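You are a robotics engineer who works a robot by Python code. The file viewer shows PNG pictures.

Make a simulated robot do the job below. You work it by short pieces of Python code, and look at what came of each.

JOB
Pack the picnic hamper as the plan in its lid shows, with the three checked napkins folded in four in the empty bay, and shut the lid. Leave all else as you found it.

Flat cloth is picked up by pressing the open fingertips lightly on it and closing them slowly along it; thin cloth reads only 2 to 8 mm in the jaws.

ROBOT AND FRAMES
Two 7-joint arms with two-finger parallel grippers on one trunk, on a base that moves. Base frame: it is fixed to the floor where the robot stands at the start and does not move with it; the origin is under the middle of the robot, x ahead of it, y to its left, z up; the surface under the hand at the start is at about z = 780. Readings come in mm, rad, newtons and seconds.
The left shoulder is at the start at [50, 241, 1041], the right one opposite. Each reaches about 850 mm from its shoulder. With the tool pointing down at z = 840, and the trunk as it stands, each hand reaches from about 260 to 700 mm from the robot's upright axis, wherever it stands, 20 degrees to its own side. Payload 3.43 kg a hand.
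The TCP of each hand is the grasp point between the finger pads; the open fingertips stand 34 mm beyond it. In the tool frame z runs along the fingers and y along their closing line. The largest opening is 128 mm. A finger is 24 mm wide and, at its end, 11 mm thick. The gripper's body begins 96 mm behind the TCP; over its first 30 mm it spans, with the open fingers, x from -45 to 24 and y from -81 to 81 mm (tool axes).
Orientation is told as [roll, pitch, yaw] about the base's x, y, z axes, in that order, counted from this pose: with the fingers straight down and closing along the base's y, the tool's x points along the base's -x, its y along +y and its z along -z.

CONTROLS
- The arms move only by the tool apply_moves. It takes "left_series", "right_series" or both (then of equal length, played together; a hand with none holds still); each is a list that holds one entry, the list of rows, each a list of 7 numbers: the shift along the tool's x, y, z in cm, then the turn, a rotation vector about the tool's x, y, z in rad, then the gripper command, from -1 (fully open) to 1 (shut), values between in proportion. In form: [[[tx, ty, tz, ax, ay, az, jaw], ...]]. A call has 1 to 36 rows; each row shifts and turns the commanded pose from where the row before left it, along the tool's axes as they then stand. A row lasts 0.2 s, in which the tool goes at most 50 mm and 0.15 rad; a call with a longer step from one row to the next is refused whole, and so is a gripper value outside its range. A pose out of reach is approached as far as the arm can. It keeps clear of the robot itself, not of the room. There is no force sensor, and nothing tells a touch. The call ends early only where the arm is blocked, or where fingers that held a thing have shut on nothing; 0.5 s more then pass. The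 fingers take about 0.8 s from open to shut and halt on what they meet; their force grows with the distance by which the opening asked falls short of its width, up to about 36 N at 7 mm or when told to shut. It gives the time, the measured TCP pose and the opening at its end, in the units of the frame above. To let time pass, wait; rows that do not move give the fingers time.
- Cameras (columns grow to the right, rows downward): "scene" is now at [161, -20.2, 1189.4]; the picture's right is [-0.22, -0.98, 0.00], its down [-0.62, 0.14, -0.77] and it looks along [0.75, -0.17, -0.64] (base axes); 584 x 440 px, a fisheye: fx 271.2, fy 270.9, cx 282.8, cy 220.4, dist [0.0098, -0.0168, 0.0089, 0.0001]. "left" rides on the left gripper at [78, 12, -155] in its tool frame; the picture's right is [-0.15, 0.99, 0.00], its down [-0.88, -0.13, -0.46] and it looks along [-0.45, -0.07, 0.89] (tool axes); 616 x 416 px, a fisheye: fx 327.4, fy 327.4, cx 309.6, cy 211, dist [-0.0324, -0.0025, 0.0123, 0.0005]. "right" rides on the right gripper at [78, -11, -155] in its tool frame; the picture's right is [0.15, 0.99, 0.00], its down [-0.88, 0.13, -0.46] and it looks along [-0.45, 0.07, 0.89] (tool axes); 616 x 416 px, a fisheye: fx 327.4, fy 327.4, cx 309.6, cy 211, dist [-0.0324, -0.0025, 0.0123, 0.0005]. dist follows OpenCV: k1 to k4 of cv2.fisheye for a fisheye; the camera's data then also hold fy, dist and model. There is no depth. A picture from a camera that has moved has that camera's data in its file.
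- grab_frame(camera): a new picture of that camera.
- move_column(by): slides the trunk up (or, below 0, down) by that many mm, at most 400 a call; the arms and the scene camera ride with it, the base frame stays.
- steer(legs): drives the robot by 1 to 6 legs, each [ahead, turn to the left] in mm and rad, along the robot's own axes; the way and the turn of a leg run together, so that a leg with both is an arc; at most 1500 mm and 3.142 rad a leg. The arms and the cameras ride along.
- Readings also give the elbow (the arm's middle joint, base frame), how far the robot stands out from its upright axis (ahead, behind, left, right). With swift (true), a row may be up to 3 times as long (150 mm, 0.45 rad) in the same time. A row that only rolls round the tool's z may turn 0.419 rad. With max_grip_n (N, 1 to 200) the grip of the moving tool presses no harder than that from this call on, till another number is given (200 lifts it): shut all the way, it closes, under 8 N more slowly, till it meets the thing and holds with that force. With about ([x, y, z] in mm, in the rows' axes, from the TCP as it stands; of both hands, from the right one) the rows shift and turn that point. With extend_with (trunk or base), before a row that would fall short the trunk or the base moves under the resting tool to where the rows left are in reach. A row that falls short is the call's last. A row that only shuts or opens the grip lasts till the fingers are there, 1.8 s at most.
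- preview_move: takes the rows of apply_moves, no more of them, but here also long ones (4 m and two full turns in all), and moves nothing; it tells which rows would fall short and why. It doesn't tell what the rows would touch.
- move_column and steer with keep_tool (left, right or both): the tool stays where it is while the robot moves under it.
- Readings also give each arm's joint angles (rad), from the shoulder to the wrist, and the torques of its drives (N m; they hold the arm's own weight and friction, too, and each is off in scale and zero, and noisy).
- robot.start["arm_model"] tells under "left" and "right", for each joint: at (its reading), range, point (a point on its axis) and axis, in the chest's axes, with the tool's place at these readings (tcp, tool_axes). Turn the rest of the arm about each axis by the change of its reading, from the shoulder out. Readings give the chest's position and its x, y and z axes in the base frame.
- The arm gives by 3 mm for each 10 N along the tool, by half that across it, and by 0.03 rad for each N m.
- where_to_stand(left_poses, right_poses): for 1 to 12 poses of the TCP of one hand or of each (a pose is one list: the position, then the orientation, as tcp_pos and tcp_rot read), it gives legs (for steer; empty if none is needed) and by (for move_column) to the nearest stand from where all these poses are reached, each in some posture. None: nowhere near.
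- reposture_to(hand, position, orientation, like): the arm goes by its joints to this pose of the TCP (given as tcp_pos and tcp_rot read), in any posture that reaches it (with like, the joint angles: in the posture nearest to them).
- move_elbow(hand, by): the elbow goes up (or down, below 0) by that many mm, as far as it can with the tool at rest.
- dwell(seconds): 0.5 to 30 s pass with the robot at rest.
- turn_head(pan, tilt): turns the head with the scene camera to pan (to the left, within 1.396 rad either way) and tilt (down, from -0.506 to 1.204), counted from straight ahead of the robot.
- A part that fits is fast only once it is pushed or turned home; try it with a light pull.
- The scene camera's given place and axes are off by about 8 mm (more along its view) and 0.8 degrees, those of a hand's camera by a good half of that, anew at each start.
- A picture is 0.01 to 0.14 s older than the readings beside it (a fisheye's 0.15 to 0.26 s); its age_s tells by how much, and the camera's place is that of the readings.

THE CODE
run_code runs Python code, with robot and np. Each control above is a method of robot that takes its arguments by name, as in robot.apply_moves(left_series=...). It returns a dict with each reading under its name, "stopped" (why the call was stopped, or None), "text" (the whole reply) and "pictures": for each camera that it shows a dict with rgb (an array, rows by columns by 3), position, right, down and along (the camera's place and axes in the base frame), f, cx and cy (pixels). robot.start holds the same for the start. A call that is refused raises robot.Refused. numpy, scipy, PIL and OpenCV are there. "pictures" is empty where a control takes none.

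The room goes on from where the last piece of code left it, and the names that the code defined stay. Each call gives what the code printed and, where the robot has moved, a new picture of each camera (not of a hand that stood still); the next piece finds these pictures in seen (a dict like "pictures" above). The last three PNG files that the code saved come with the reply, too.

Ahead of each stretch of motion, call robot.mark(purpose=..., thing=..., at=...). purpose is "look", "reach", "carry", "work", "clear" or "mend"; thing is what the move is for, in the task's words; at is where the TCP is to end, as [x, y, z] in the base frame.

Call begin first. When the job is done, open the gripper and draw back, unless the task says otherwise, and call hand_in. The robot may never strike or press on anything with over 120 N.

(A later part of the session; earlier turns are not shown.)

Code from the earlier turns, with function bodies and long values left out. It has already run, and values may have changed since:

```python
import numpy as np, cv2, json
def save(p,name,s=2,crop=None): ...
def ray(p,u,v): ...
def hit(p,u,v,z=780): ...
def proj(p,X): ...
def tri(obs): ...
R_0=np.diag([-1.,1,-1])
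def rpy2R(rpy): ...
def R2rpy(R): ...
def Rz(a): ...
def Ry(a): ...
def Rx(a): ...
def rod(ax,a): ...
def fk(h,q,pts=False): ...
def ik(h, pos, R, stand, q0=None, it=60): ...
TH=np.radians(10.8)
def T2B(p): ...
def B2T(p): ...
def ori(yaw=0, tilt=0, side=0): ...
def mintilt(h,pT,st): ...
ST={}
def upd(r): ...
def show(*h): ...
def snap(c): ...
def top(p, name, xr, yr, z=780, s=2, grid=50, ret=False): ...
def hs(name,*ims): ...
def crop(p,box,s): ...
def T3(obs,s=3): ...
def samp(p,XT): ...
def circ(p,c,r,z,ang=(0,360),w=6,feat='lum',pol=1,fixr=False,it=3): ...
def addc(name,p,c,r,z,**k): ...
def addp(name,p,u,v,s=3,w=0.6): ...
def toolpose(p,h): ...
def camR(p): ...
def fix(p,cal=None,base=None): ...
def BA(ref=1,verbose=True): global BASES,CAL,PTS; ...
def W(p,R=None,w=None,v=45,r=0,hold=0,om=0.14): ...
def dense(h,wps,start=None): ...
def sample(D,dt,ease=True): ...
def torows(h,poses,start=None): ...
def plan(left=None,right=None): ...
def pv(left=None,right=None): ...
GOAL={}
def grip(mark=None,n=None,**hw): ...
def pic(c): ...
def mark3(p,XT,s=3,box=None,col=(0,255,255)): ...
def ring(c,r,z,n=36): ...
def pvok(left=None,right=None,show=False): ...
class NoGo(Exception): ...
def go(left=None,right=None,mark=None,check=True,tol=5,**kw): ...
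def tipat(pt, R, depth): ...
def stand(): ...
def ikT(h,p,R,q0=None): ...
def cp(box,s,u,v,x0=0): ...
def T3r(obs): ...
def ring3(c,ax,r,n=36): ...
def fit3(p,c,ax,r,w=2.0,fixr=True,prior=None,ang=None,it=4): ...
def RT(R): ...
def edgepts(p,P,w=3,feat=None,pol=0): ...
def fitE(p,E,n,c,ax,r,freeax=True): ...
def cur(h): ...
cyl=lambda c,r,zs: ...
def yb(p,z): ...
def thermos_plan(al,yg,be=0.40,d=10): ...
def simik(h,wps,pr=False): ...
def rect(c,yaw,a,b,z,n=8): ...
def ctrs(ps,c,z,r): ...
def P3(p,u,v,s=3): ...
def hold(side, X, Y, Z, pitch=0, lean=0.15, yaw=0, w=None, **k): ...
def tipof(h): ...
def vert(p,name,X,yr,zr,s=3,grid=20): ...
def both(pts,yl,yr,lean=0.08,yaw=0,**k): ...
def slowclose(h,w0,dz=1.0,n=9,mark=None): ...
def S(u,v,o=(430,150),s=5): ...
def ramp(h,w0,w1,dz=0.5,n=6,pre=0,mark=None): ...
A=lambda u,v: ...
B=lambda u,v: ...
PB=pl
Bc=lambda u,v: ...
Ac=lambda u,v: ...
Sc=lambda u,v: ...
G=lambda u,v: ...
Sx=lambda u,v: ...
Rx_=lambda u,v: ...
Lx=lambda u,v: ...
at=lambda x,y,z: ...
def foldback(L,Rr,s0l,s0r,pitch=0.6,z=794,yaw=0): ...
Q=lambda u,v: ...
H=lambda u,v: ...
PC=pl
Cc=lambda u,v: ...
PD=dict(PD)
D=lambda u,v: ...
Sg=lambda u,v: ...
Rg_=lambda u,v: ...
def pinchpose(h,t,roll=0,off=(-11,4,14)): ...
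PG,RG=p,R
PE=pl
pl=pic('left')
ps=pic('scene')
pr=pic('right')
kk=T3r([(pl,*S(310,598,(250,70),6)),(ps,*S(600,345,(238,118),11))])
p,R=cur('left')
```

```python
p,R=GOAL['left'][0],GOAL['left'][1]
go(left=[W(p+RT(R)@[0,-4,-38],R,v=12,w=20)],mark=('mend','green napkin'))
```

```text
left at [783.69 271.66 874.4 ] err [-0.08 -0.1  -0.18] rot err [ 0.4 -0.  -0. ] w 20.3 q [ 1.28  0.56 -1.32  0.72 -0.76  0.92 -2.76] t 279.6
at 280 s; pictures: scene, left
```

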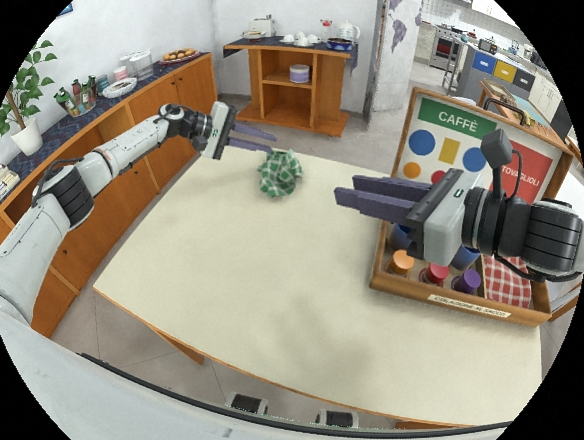

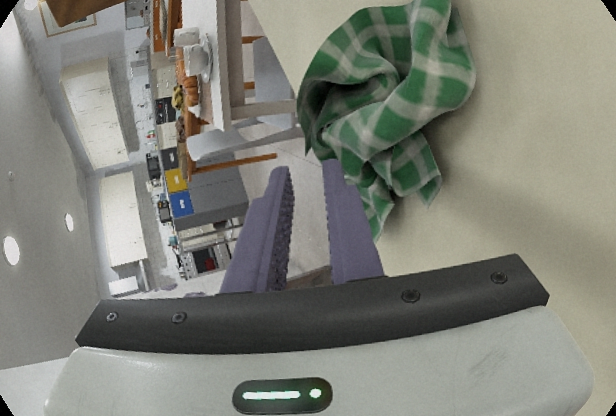

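```python
pl=pic('left'); ps=pic('scene'); pr=pic('right')
hs('r.png',crop(pr,(310,85,420,195),8)); hs('h.png',crop(ps,(250,128,312,200),14)); hs('l.png',crop(pl,(260,0,500,230),5))
```

```text
at 280 s; pictures: r.png, h.png, l.png
```

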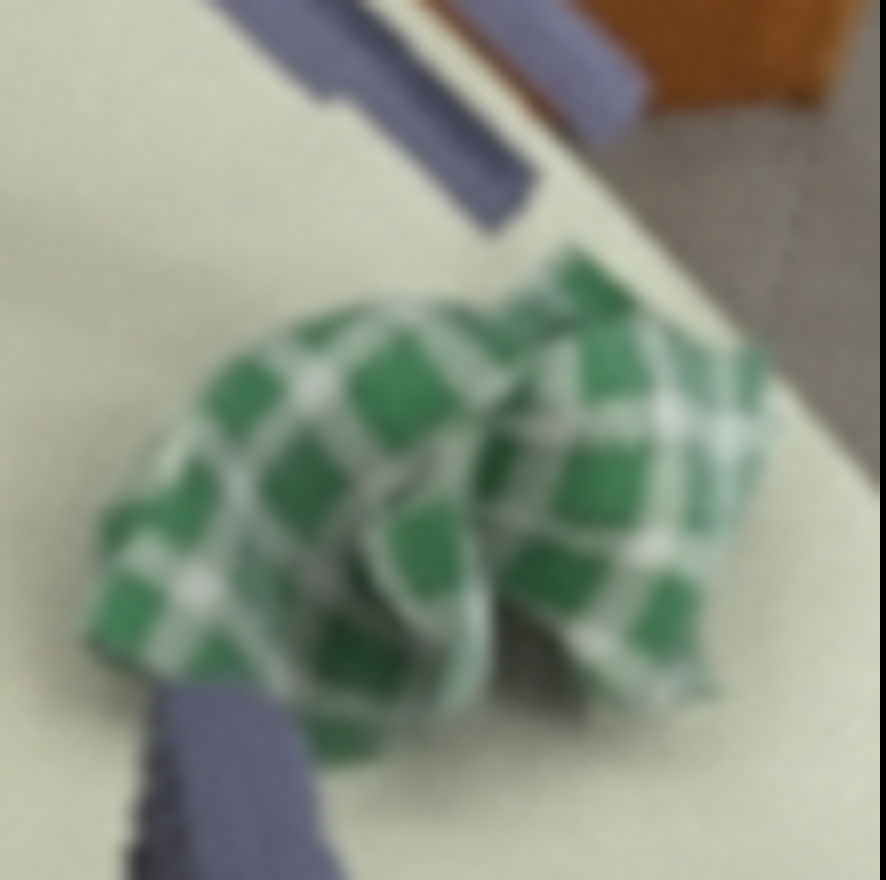

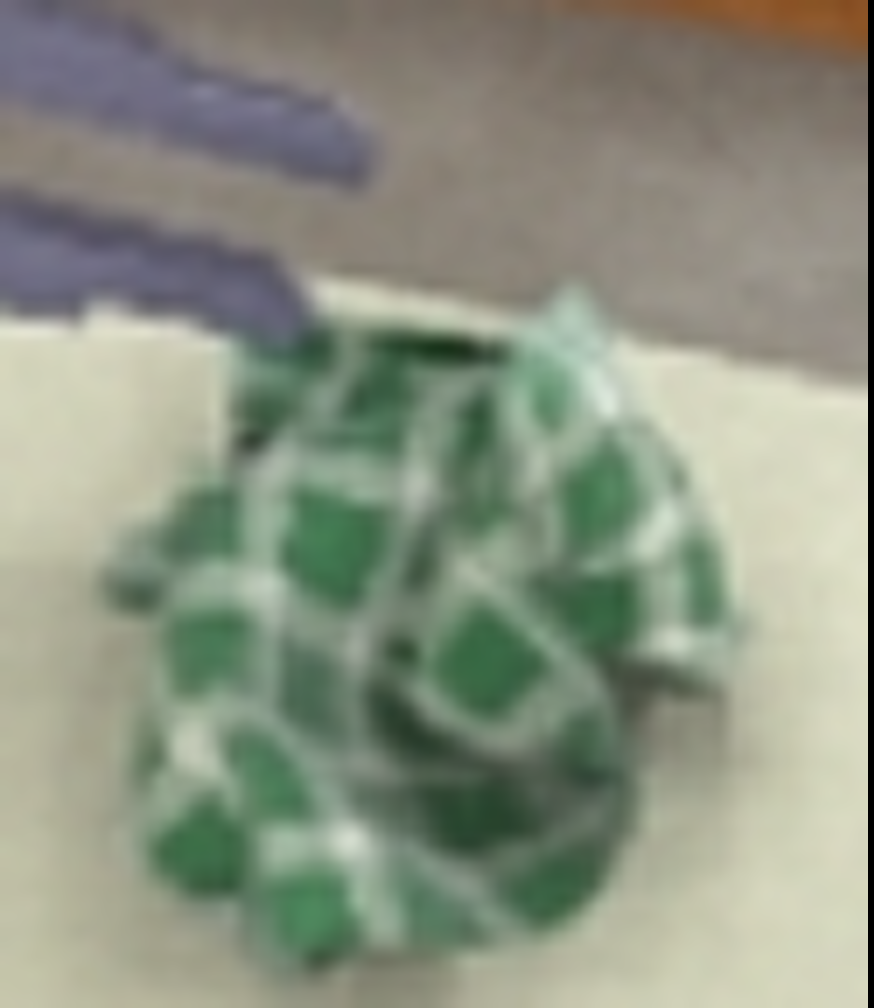

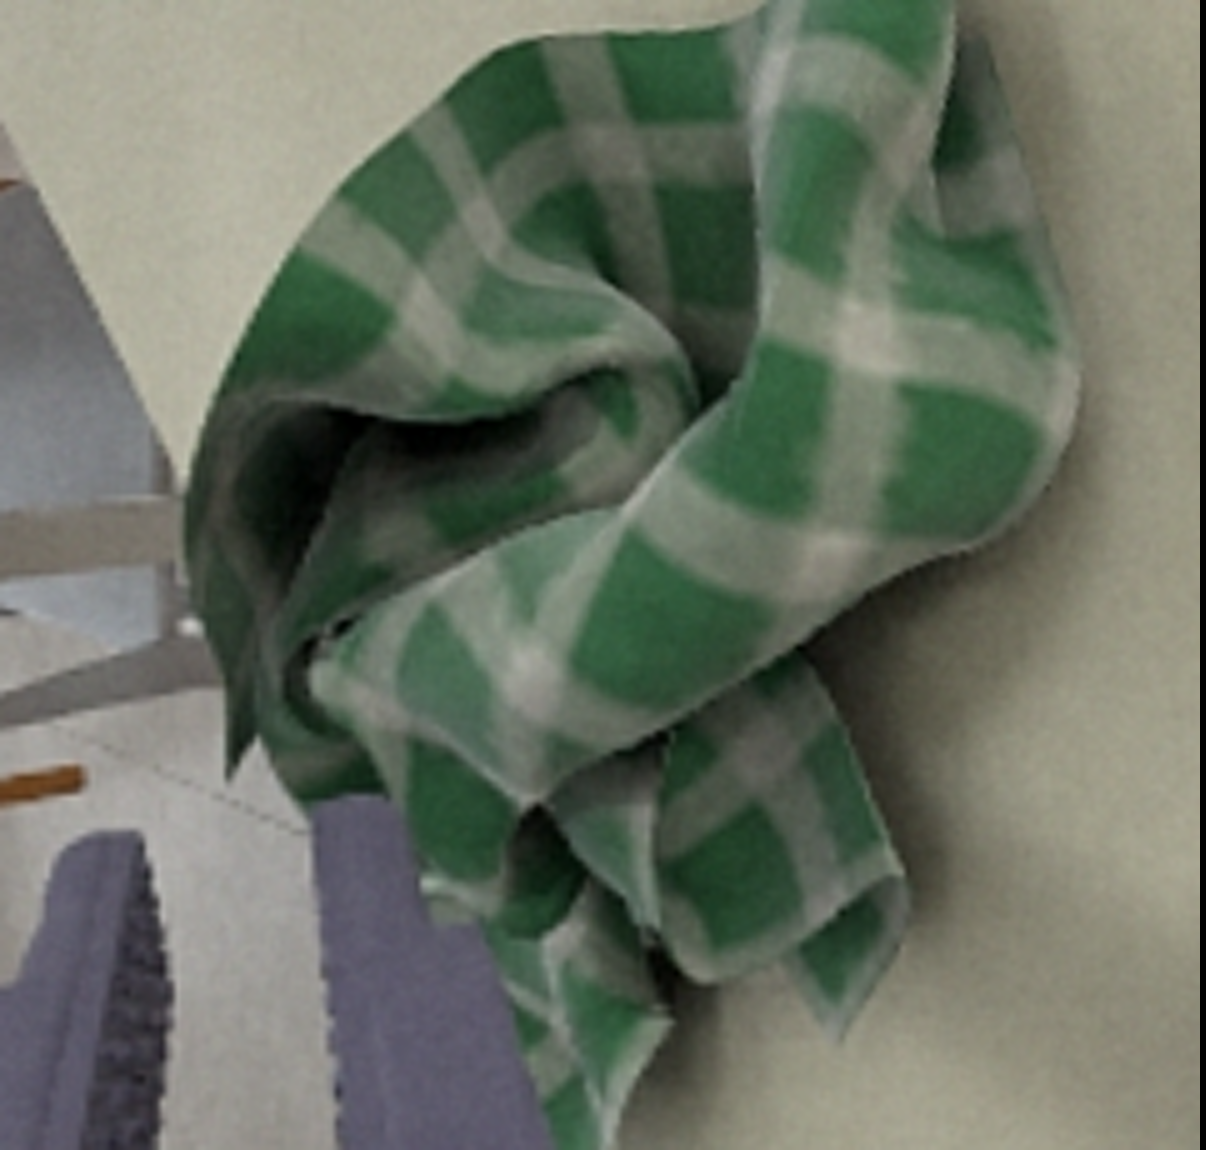

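```python
PF=pl; SF=ps; RF=pr
Rv=Rz(TH)@Ry(-0.25)@Rz(0.62)@R_0
lw=[hold(1,780,240,905,pitch=0.75,lean=0.15,yaw=-0.75,r=25,v=30),W(tipat((738,182,880),Rv,34),Rv,w=26,v=25)]
print(simik('left',lw))
go(left=lw,mark=('mend','green napkin'))
pl=pic('left'); PH=pl; save(pl,'l.png',2); hs('l2.png',crop(pl,(200,60,420,260),5))
```

```text
(np.float64(0.1), array([1.16, 0.64, 0.65, 0.71, 1.51, 0.75, 0.33]))
left at [729.94 182.05 913.3 ] err [0.35 0.05 0.36] rot err [-0.2  0.3  0.2] w 26.1 q [ 1.81  0.23 -1.93  0.97 -1.33  1.25 -1.97] t 281.9
at 282 s; pictures: scene, left, l.png, l2.png
```

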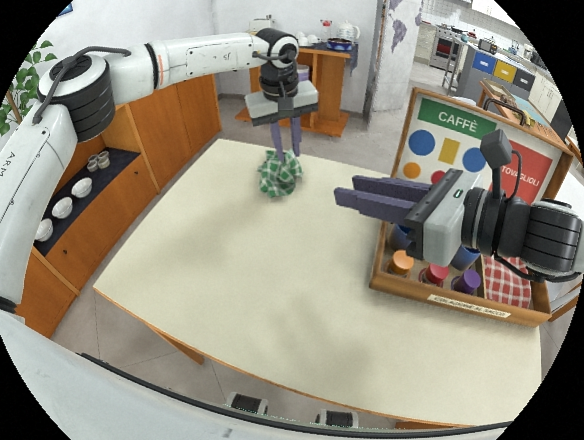

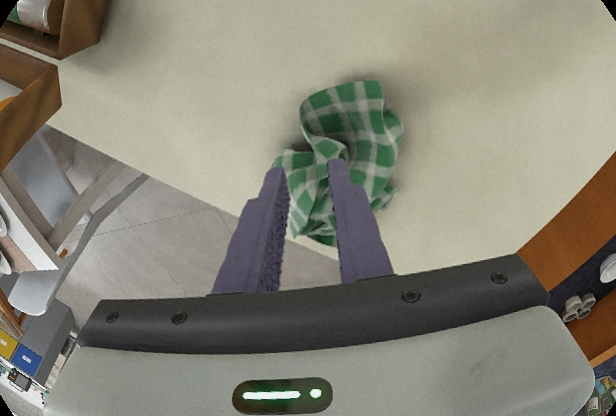

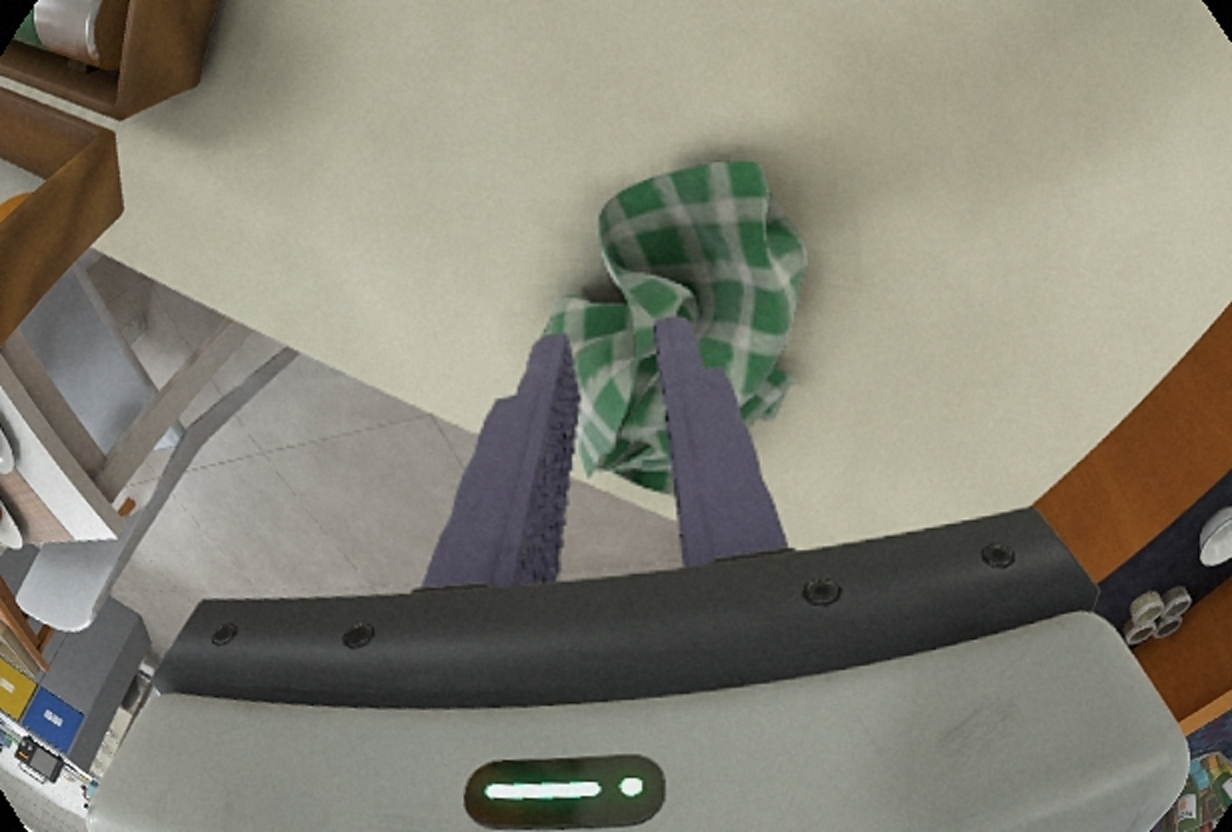

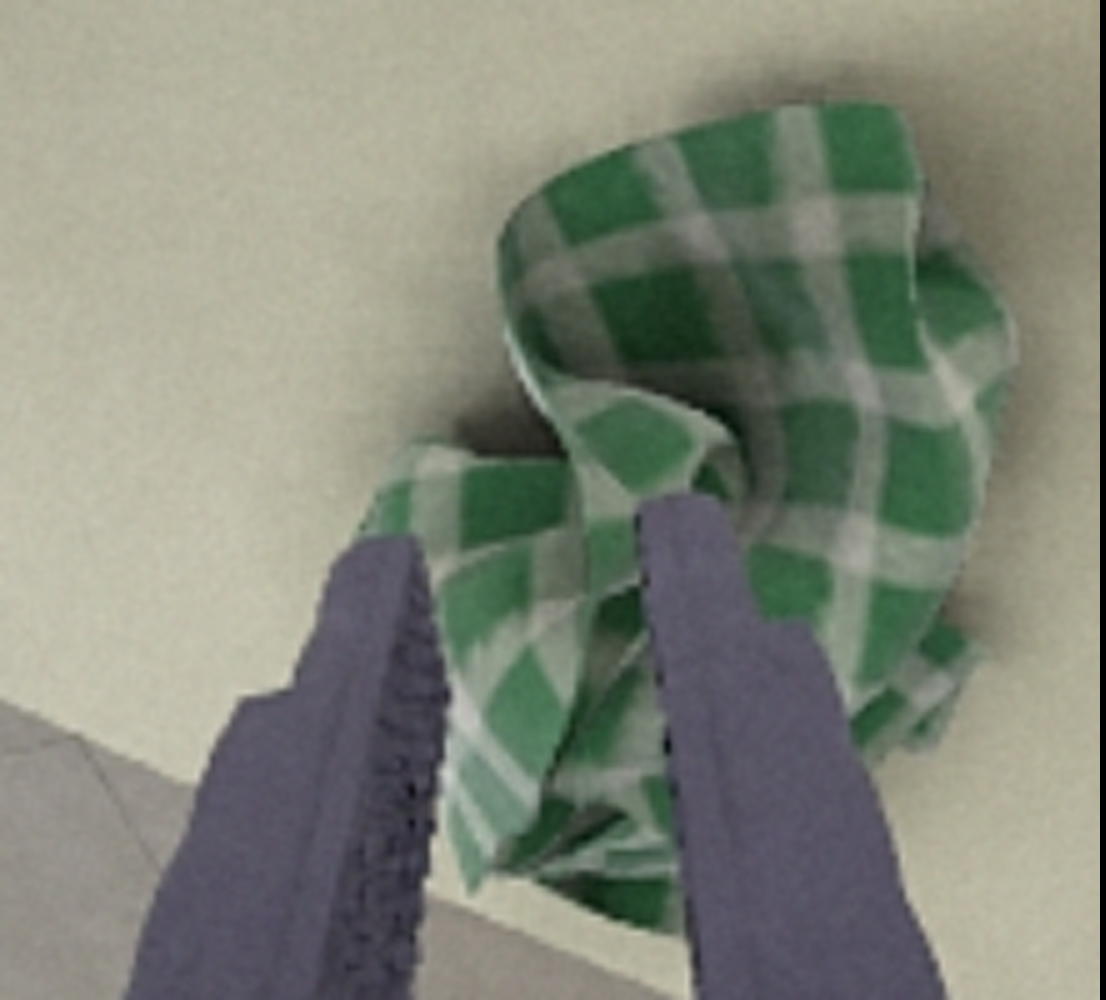

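```python
F_=lambda u,v:S(u,v,(260,0),5); Hh=lambda u,v:S(u,v,(200,60),5)
for n,a,b in(('s3',(215,397),(580,640)),('s4',(315,222),(573,468)),('s5',(425,116),(512,345)),('s6',(575,35),(525,198)),('x4',(420,300),(650,500)),('c4',(230,780),(472,892))):
    print(n,T3r([(PF,*F_(*a)),(PH,*Hh(*b))]))
```

```text
s3 (array([762.4 , 197.04, 852.13]), [2.3, 2.3])
s4 (array([743.26, 184.52, 839.58]), [2.1, 2.1])
s5 (array([737.29, 168.76, 819.04]), [0.1, 0.1])
s6 (array([723.97, 160.84, 794.77]), [0.7, 0.7])
x4 (array([745.81, 198.56, 830.73]), [0.9, 0.9])
c4 (array([837.36, 210.25, 831.84]), [0.8, 0.8])
at 282 s; pictures: none, as the robot has not moved
```

```python
tp=np.array([754,191.5,829])
go(left=[W(tipat(tp+[-6,0,28],Rv,34),Rv,w=22,v=15,r=6),W(tipat(tp,Rv,34),Rv,v=10)],mark=('reach','green napkin'))
pl=pic('left'); hs('l2.png',crop(pl,(200,60,420,260),5)); pr=pic('right'); hs('r.png',crop(pr,(310,85,420,195),7))
```

```text
left at [745.98 190.9  861.9 ] err [ 0.4  -0.6  -0.04] rot err [ 0.  -0.1 -0.2] w 22.2 q [ 1.7   0.19 -1.94  0.86 -1.36  1.18 -2.03] t 284.1
at 284 s; pictures: scene, left, l2.png, r.png
```

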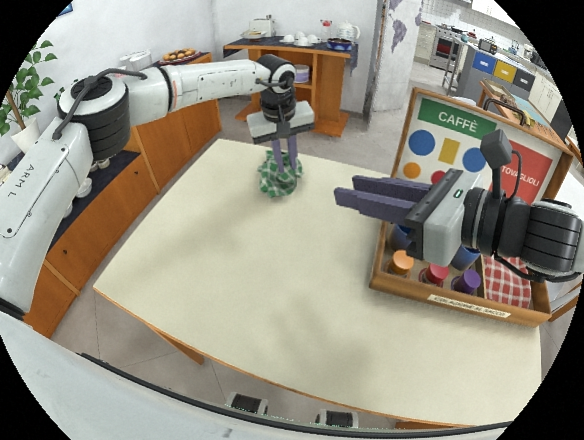

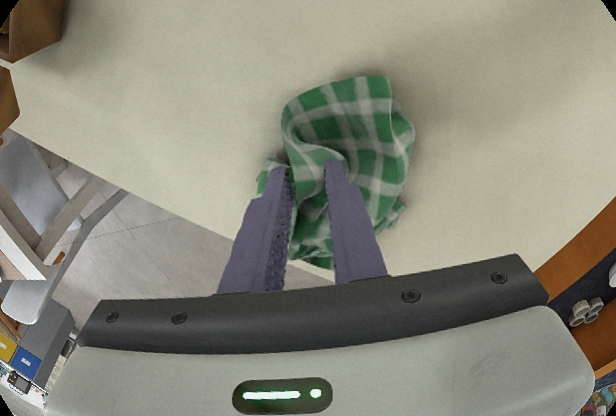

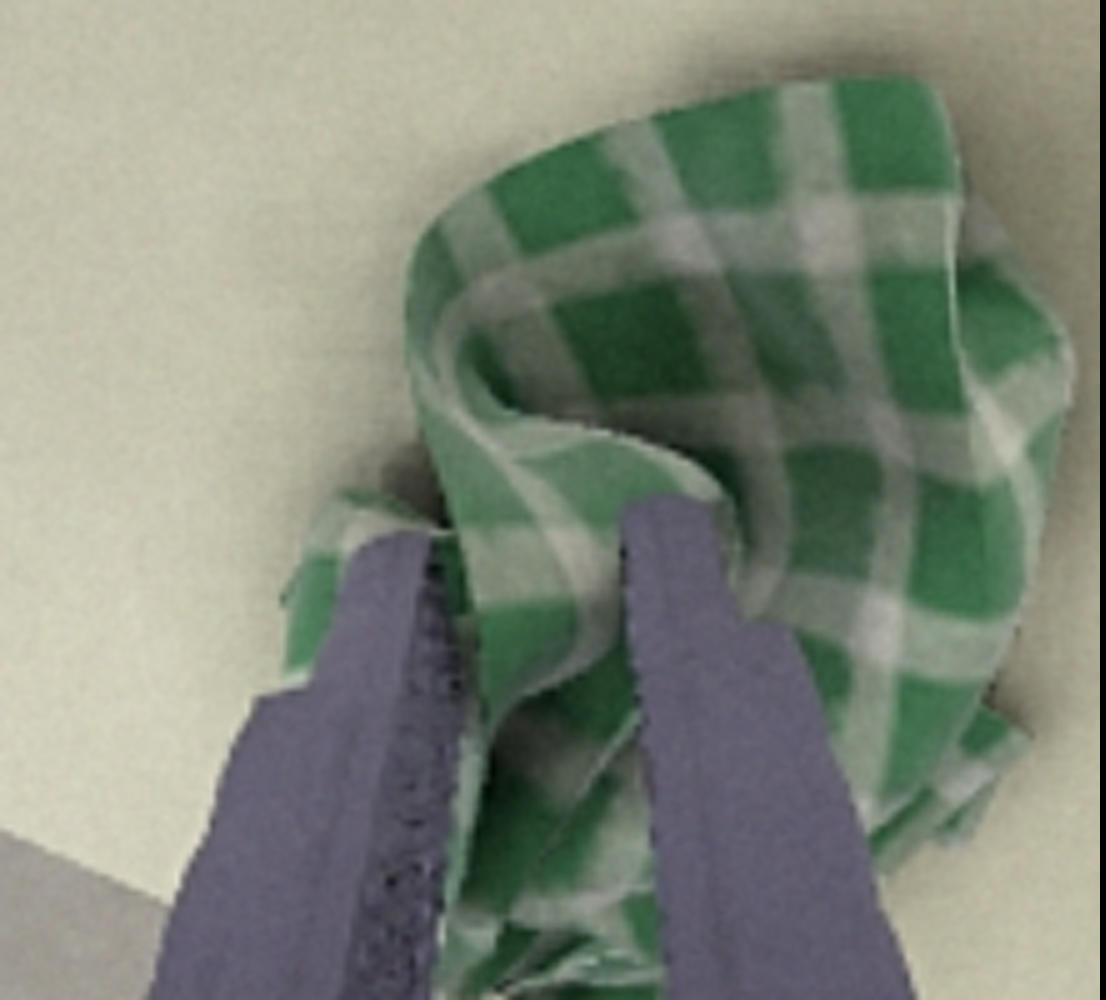

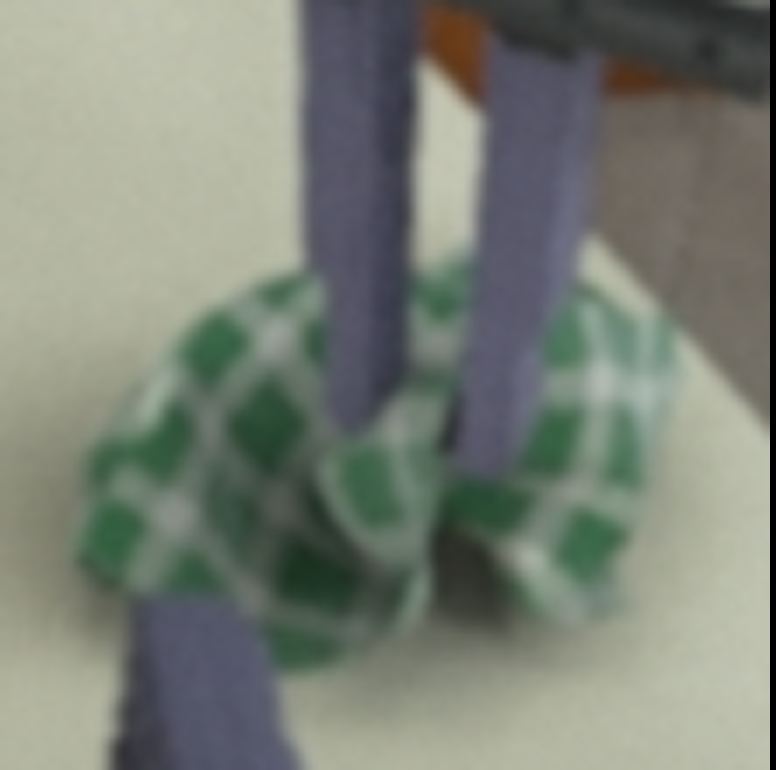

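```python
grip(left=0,n=36,mark=('reach','green napkin'))
lw=[W((715,195,960),Rz(TH)@Ry(-0.2)@Rz(0.8)@R_0,v=25,r=40),W((630,215,1100),ori(1.3,-0.1),v=28,r=40),W((575,225,1160),ori(1.65,-0.15),v=15)]
print(simik('left',lw))
if ST['left_grip_width']>0.8: go(left=lw,mark=('work','green napkin'))
```

```text
left grip 2.0 [745.98 190.9  861.9 ] None
(np.float64(0.1), array([0.7 , 0.6 , 0.63, 0.85, 1.51, 0.17, 1.  ]))
left at [ 573.87  225.26 1159.  ] err [-1.13  0.26 -1.  ] rot err [-0.1 -0.   0.4] w 2.0 q [ 2.28  0.47 -1.85  1.1  -0.9   1.82 -0.97] t 289.0
at 289 s; pictures: scene, left
```

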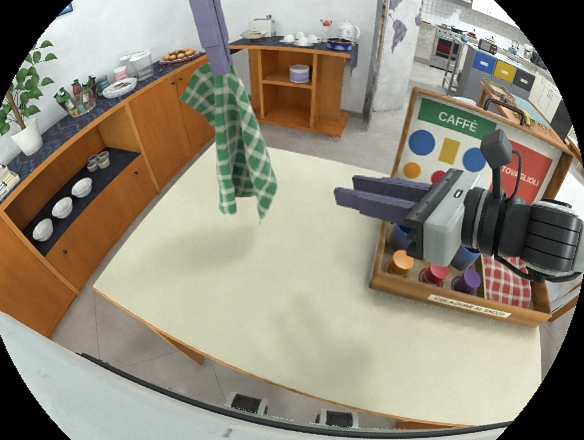

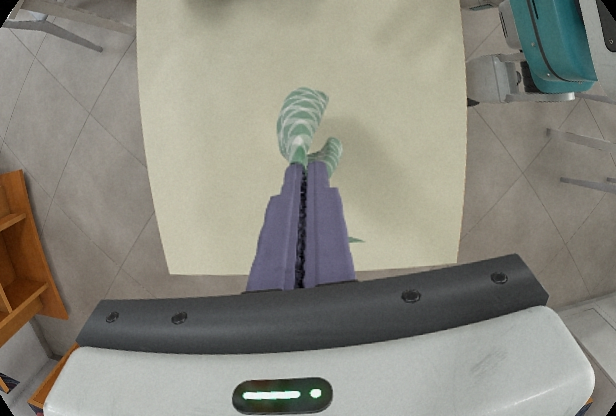

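```python
ps=pic('scene'); pr=pic('right'); pl=pic('left')
hs('h.png',crop(ps,(180,40,330,260),5))
hs('r.png',crop(pr,(170,0,360,200),5)); hs('l.png',crop(pl,(210,40,400,230),5))
```

```text
at 293 s; pictures: h.png, r.png, l.png
```

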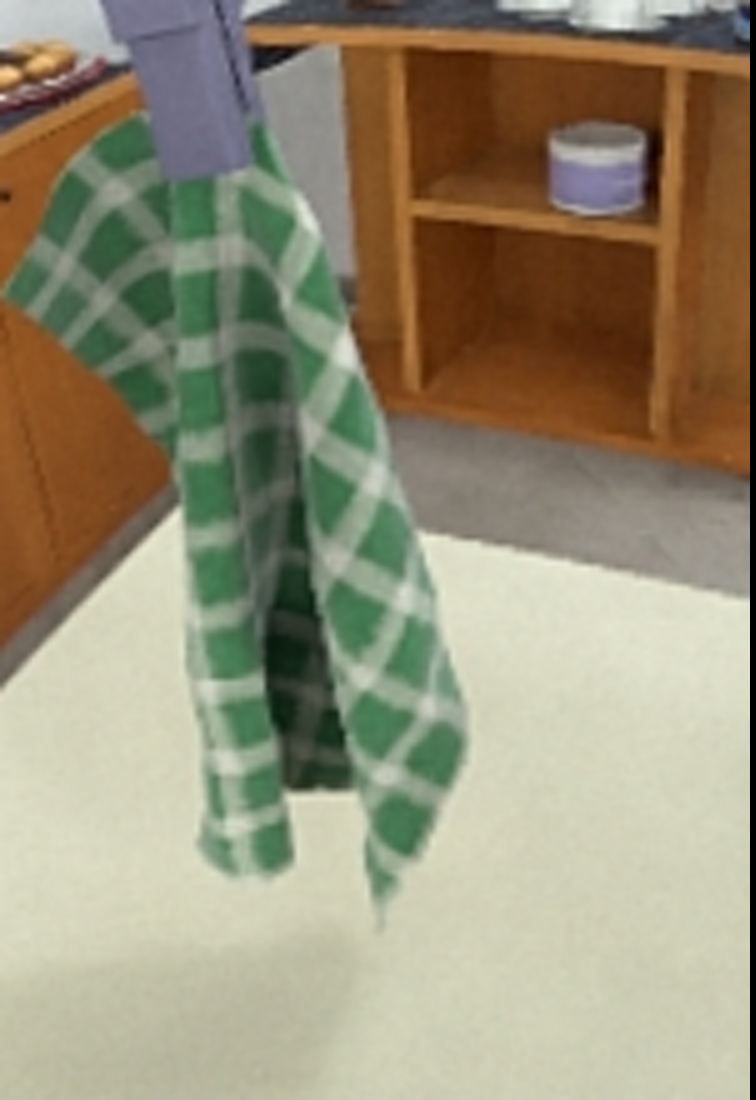

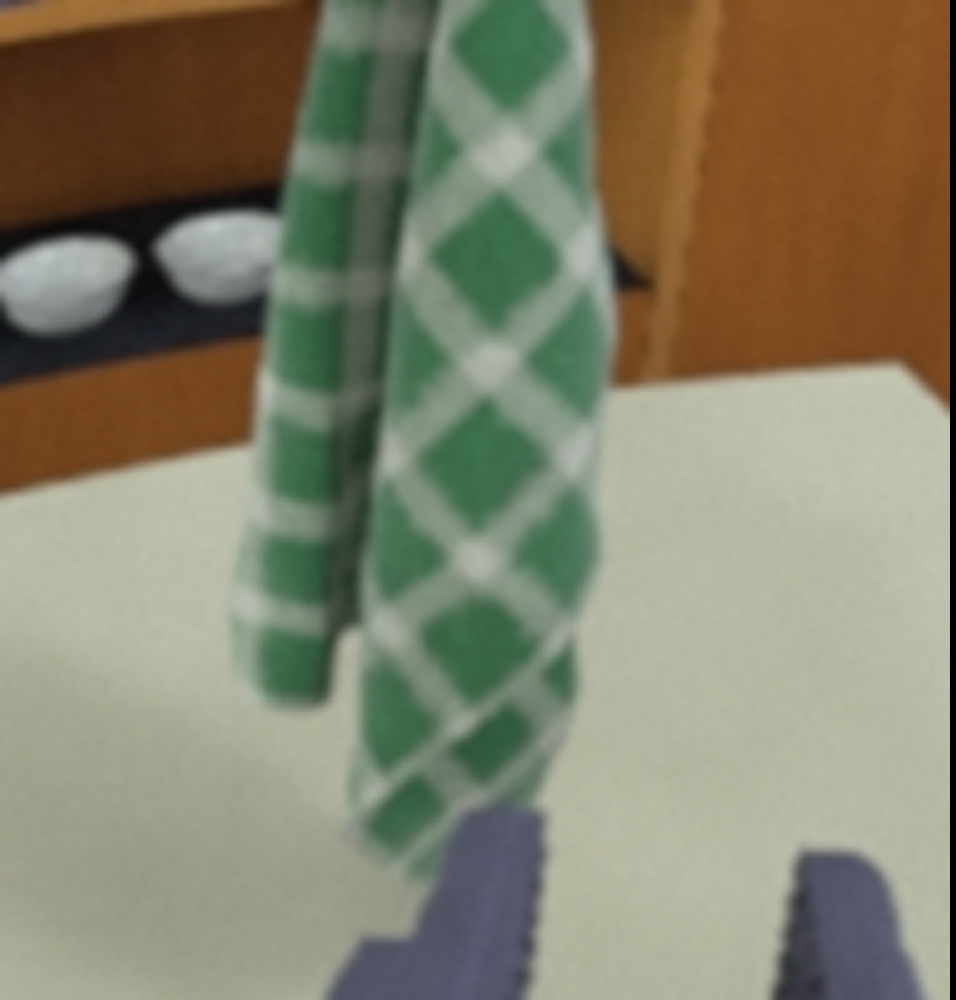

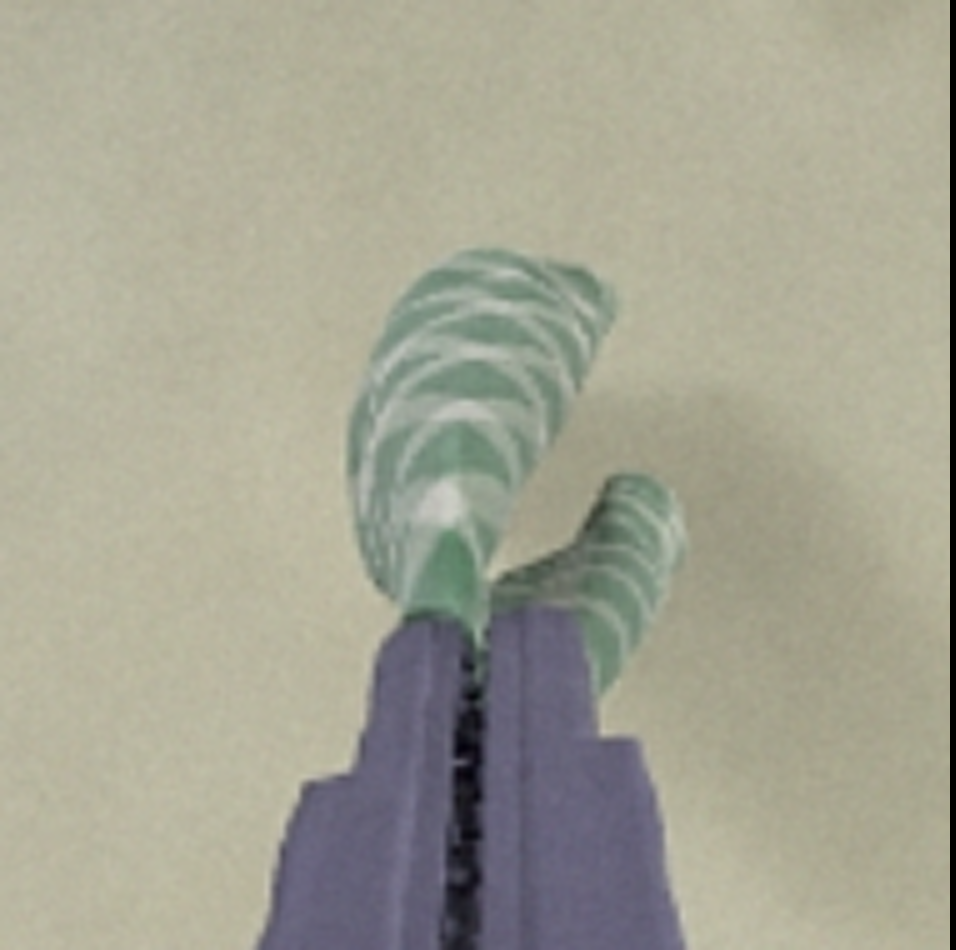

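```python
hs('l.png',crop(pl,(320,210,400,270),10)); hs('h.png',crop(ps,(170,50,250,140),10))
kk=T3r([(pl,362.5,240),(ps,180.3,98.3)]); print(kk,tipof('left')); d=kk[0]-tipof('left'); print(d,np.degrees(np.arctan2(d[1],d[0])))
print(ST["left joints allow a turn about the tool's z of"])
```

```text
(array([ 535.81,  275.77, 1096.51]), [0.7, 0.7]) [ 574.31  220.13 1125.39]
[-38.5   55.64 -28.89] 124.68111101679722
[2.094, -4.189]
at 293 s; pictures: l.png, h.png
```

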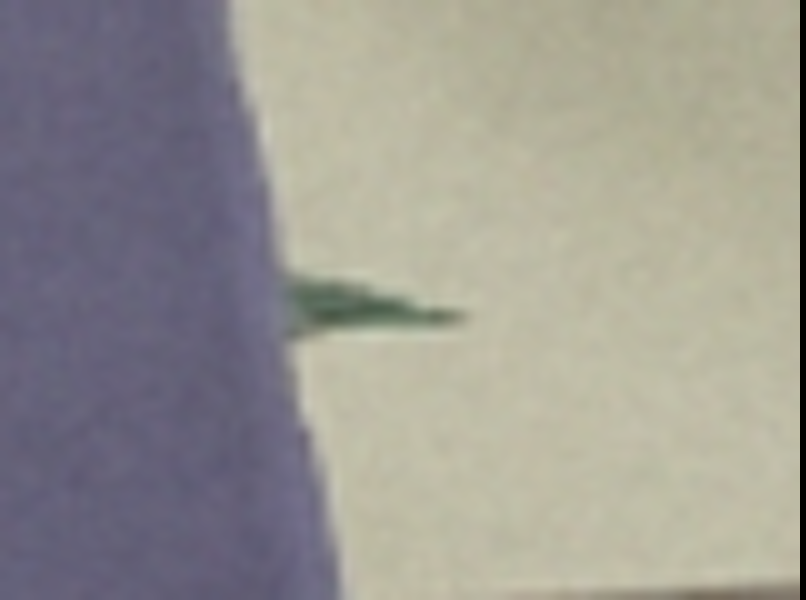

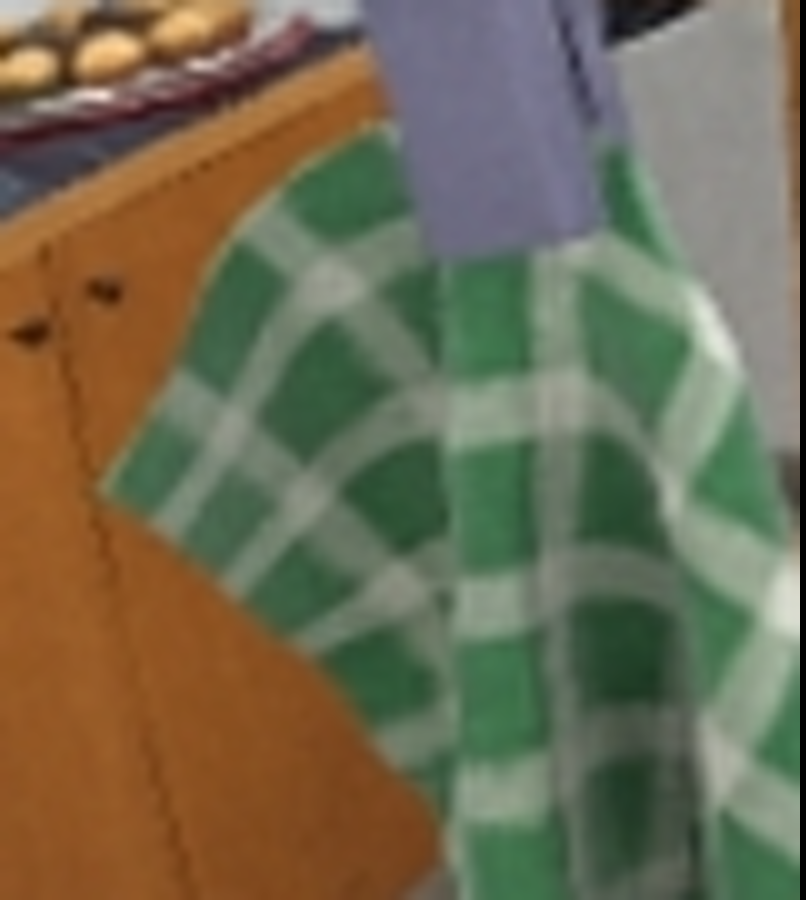

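```python
Rr=ori(np.radians(-115),np.radians(-62))
lw=[W((600,205,1160),ori(2.7,-0.08),v=10,om=0.1)]
rw=[W((490,90,1130),Rr,v=25)]
print(simik('left',lw),simik('right',rw))
go(left=lw,right=rw,mark=('reach','green napkin'))
upd(robot.dwell(seconds=1.0))
```

```text
(np.float64(0.4), array([0.61, 0.72, 0.53, 0.99, 1.96, 0.19, 2.08])) (0, array([0.77, 1.06, 0.74, 0.08, 0.47, 1.32, 1.93]))
left at [ 600.06  205.09 1161.1 ] err [0.06 0.09 1.1 ] rot err [ 0.2 -0.  -0.5] w 2.0 q [ 2.36  0.31 -2.04  1.03 -0.85  1.74  0.02] t 295.6
right at [ 489.41   90.4  1129.7 ] err [-0.59  0.4  -0.3 ] rot err [ 0.   0.1 -0.2] w 30.0 q [ 2.18  0.66 -1.64  2.26 -1.87  0.7   1.03] t 295.6
at 297 s; pictures: scene, right, left
```

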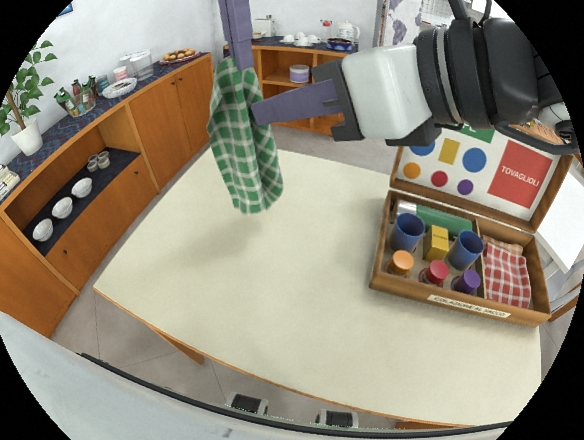

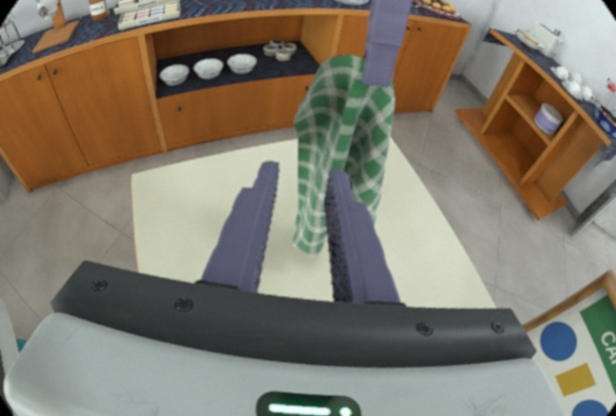

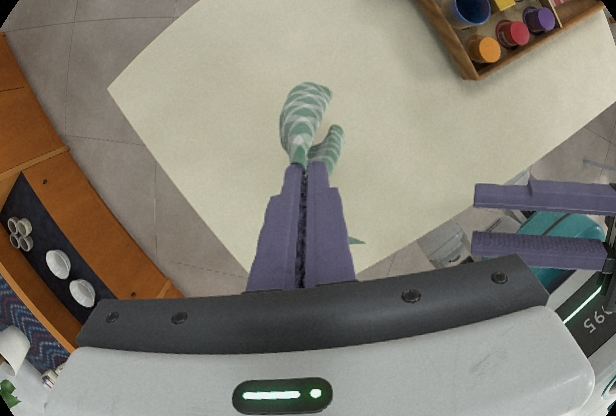

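```python
ps=pic('scene'); pr=pic('right'); pl=pic('left')
hs('h.png',crop(ps,(190,50,330,190),7))
hs('r.png',crop(pr,(200,30,420,250),5)); hs('l.png',crop(pl,(230,130,420,280),5))
```

```text
at 297 s; pictures: h.png, r.png, l.png
```

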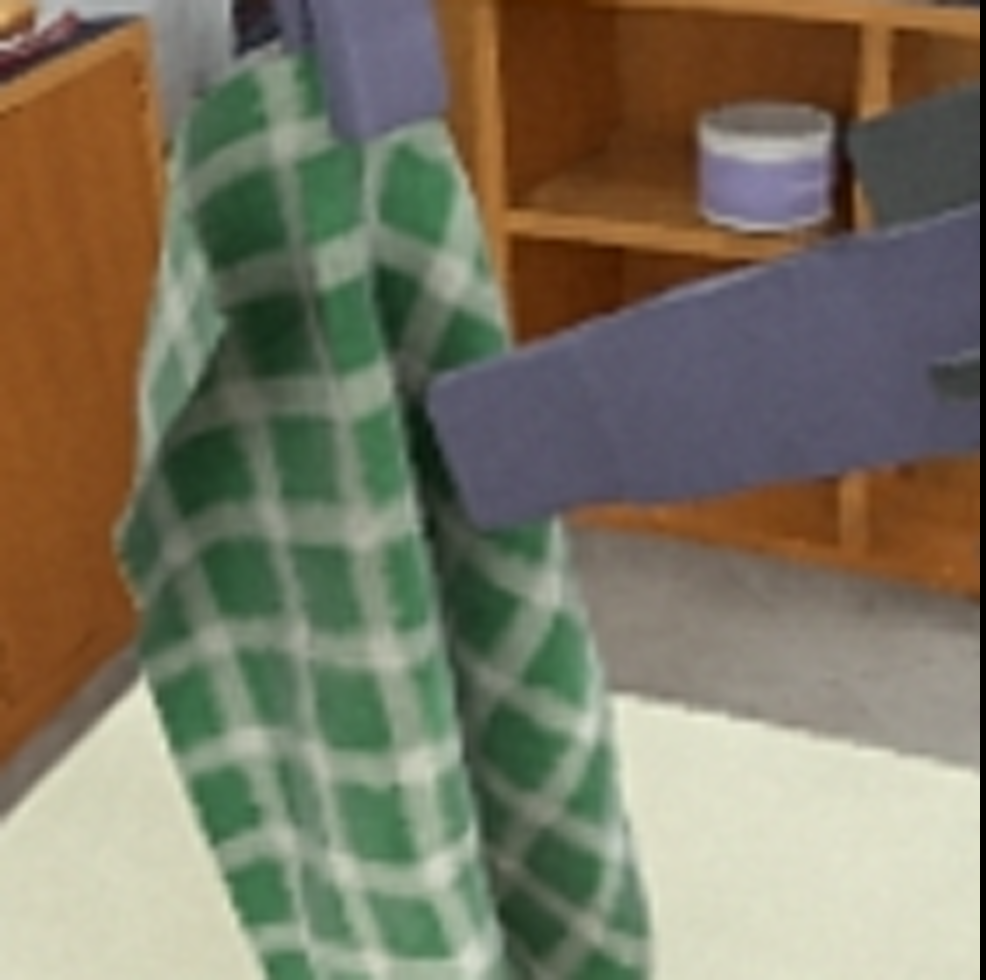

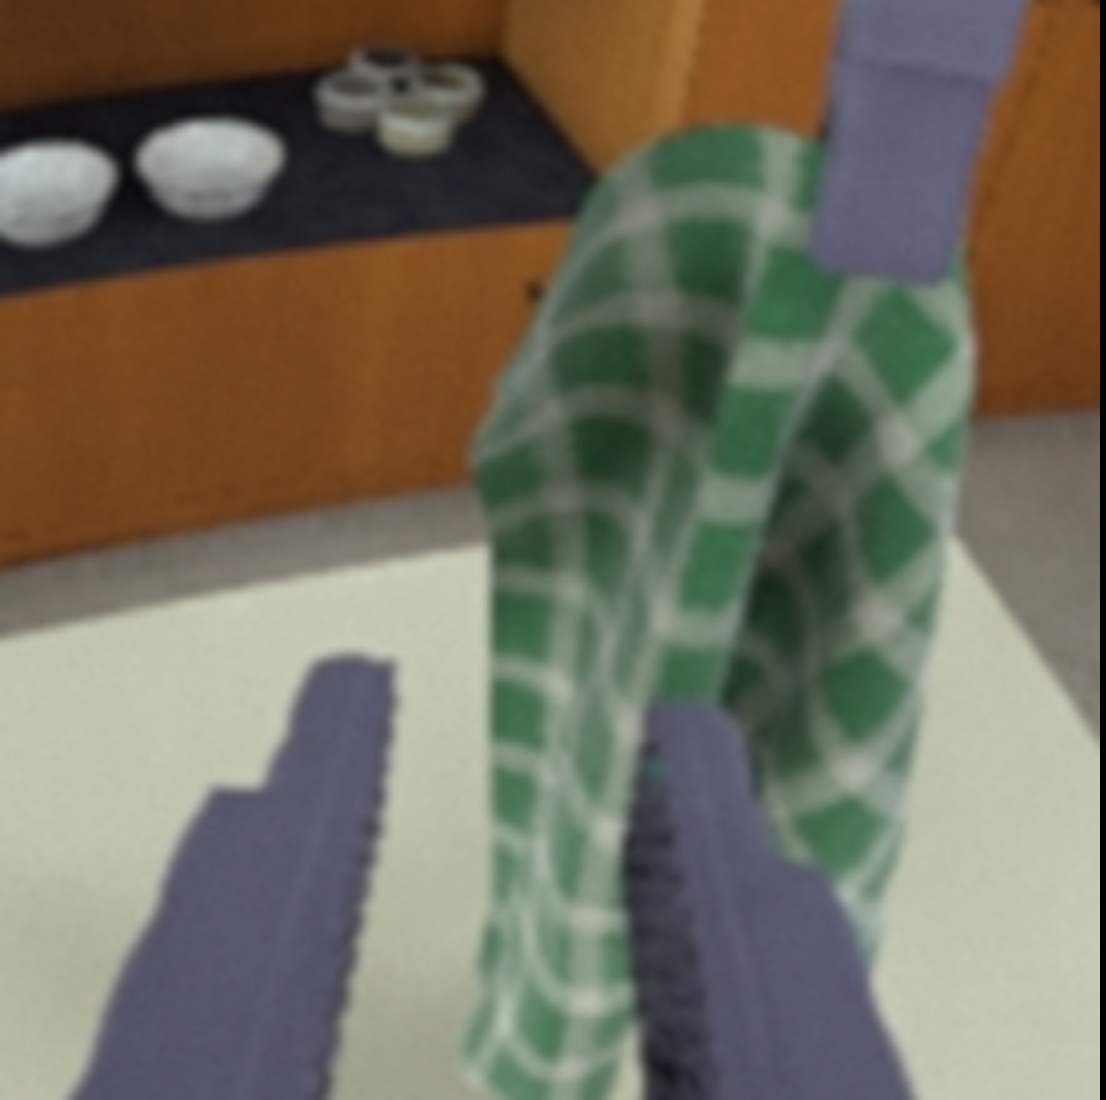

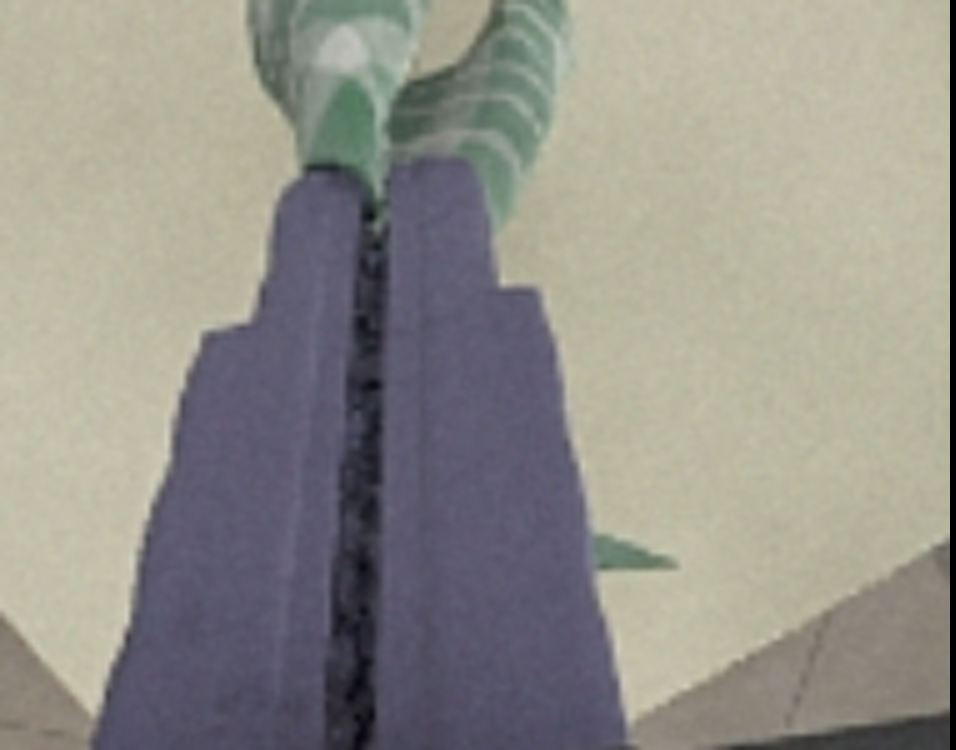

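```python
S7=lambda u,v:S(u,v,(190,50),7); L5=lambda u,v:S(u,v,(230,130),5); R5=lambda u,v:S(u,v,(200,30),5)
kk=T3r([(pl,*L5(682,568)),(ps,*S7(224,316))]); print(kk,'in right',(np.array(proj(pr,T2B(kk[0])))-(200,30))*5)
hs('r.png',crop(pr,(280,50,350,150),10)); hs('h.png',crop(ps,(200,55,245,140),12))
print('side end3',T3r([(pr,*R5(473,465)),(ps,*S7(118,540))]))
print('top s2',T3r([(pr,*R5(615,170)),(ps,*S7(180,175))]))
```

```text
(array([ 531.36,  199.19, 1108.42]), [0.1, 0.1]) in right [496.54 371.48]
side end3 (array([ 552.41,  250.11, 1041.8 ]), [0.1, 0.1])
top s2 (array([ 561.38,  226.94, 1127.03]), [2.1, 2.1])
at 297 s; pictures: r.png, h.png
```

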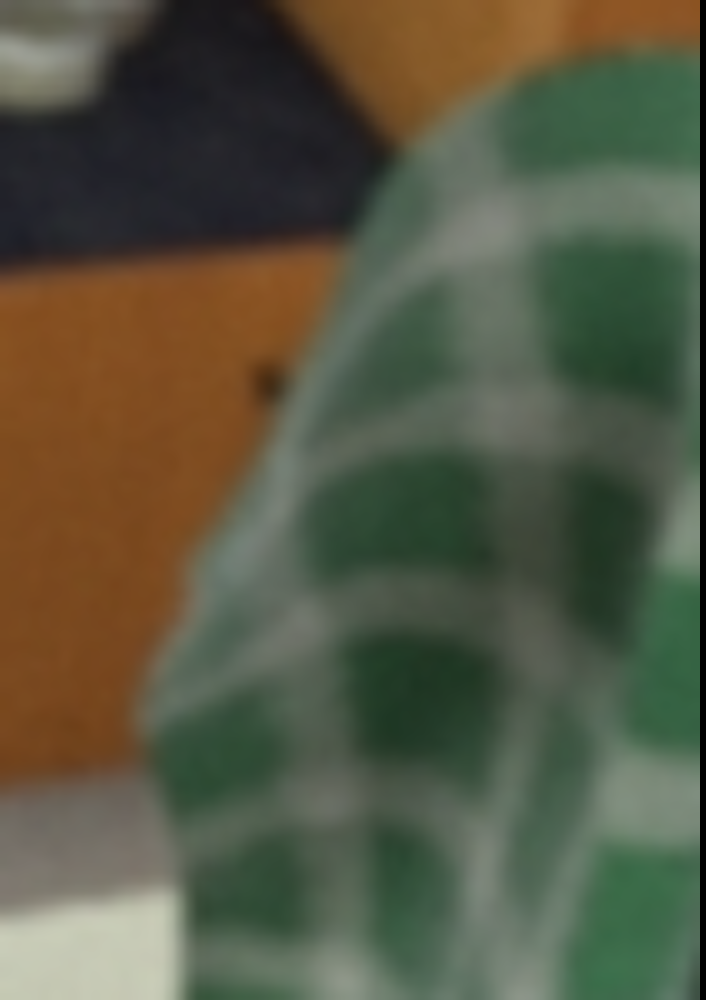

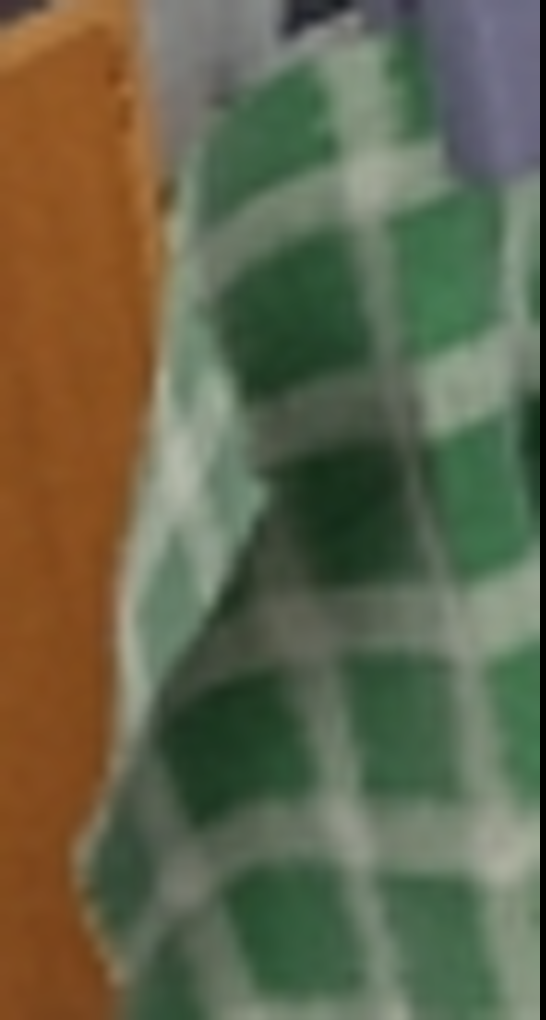

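```python
E=np.array([531.4,199.2,1108.4]); Rr=ori(np.radians(-115),np.radians(-60)); M=RT(Rr)
at=lambda x,y,z: E-M@np.array([x,y,z],float)
rw=[W(at(-7,-3,55),Rr,w=30,v=22,r=8),W(at(-7,-3,14),Rr,v=12)]
print(simik('right',rw))
go(right=rw,mark=('reach','green napkin'))
pr=pic('right'); pl=pic('left'); ps=pic('scene')
hs('r.png',crop(pr,(220,60,400,250),5)); hs('l2.png',crop(pl,(300,170,480,300),5)); hs('h.png',crop(ps,(190,50,290,150),7))
```

```text
(np.float64(0.2), array([0.79, 0.72, 0.88, 0.3 , 1.  , 1.3 , 1.97]))
right at [ 530.17  190.43 1122.  ] err [-0.3   0.31  0.54] rot err [-0.2 -0.2 -0.1] w 30.0 q [ 2.11  0.31 -1.67  1.89 -1.86  0.69  0.97] t 298.9
at 299 s; pictures: scene, right, r.png, l2.png, h.png
```

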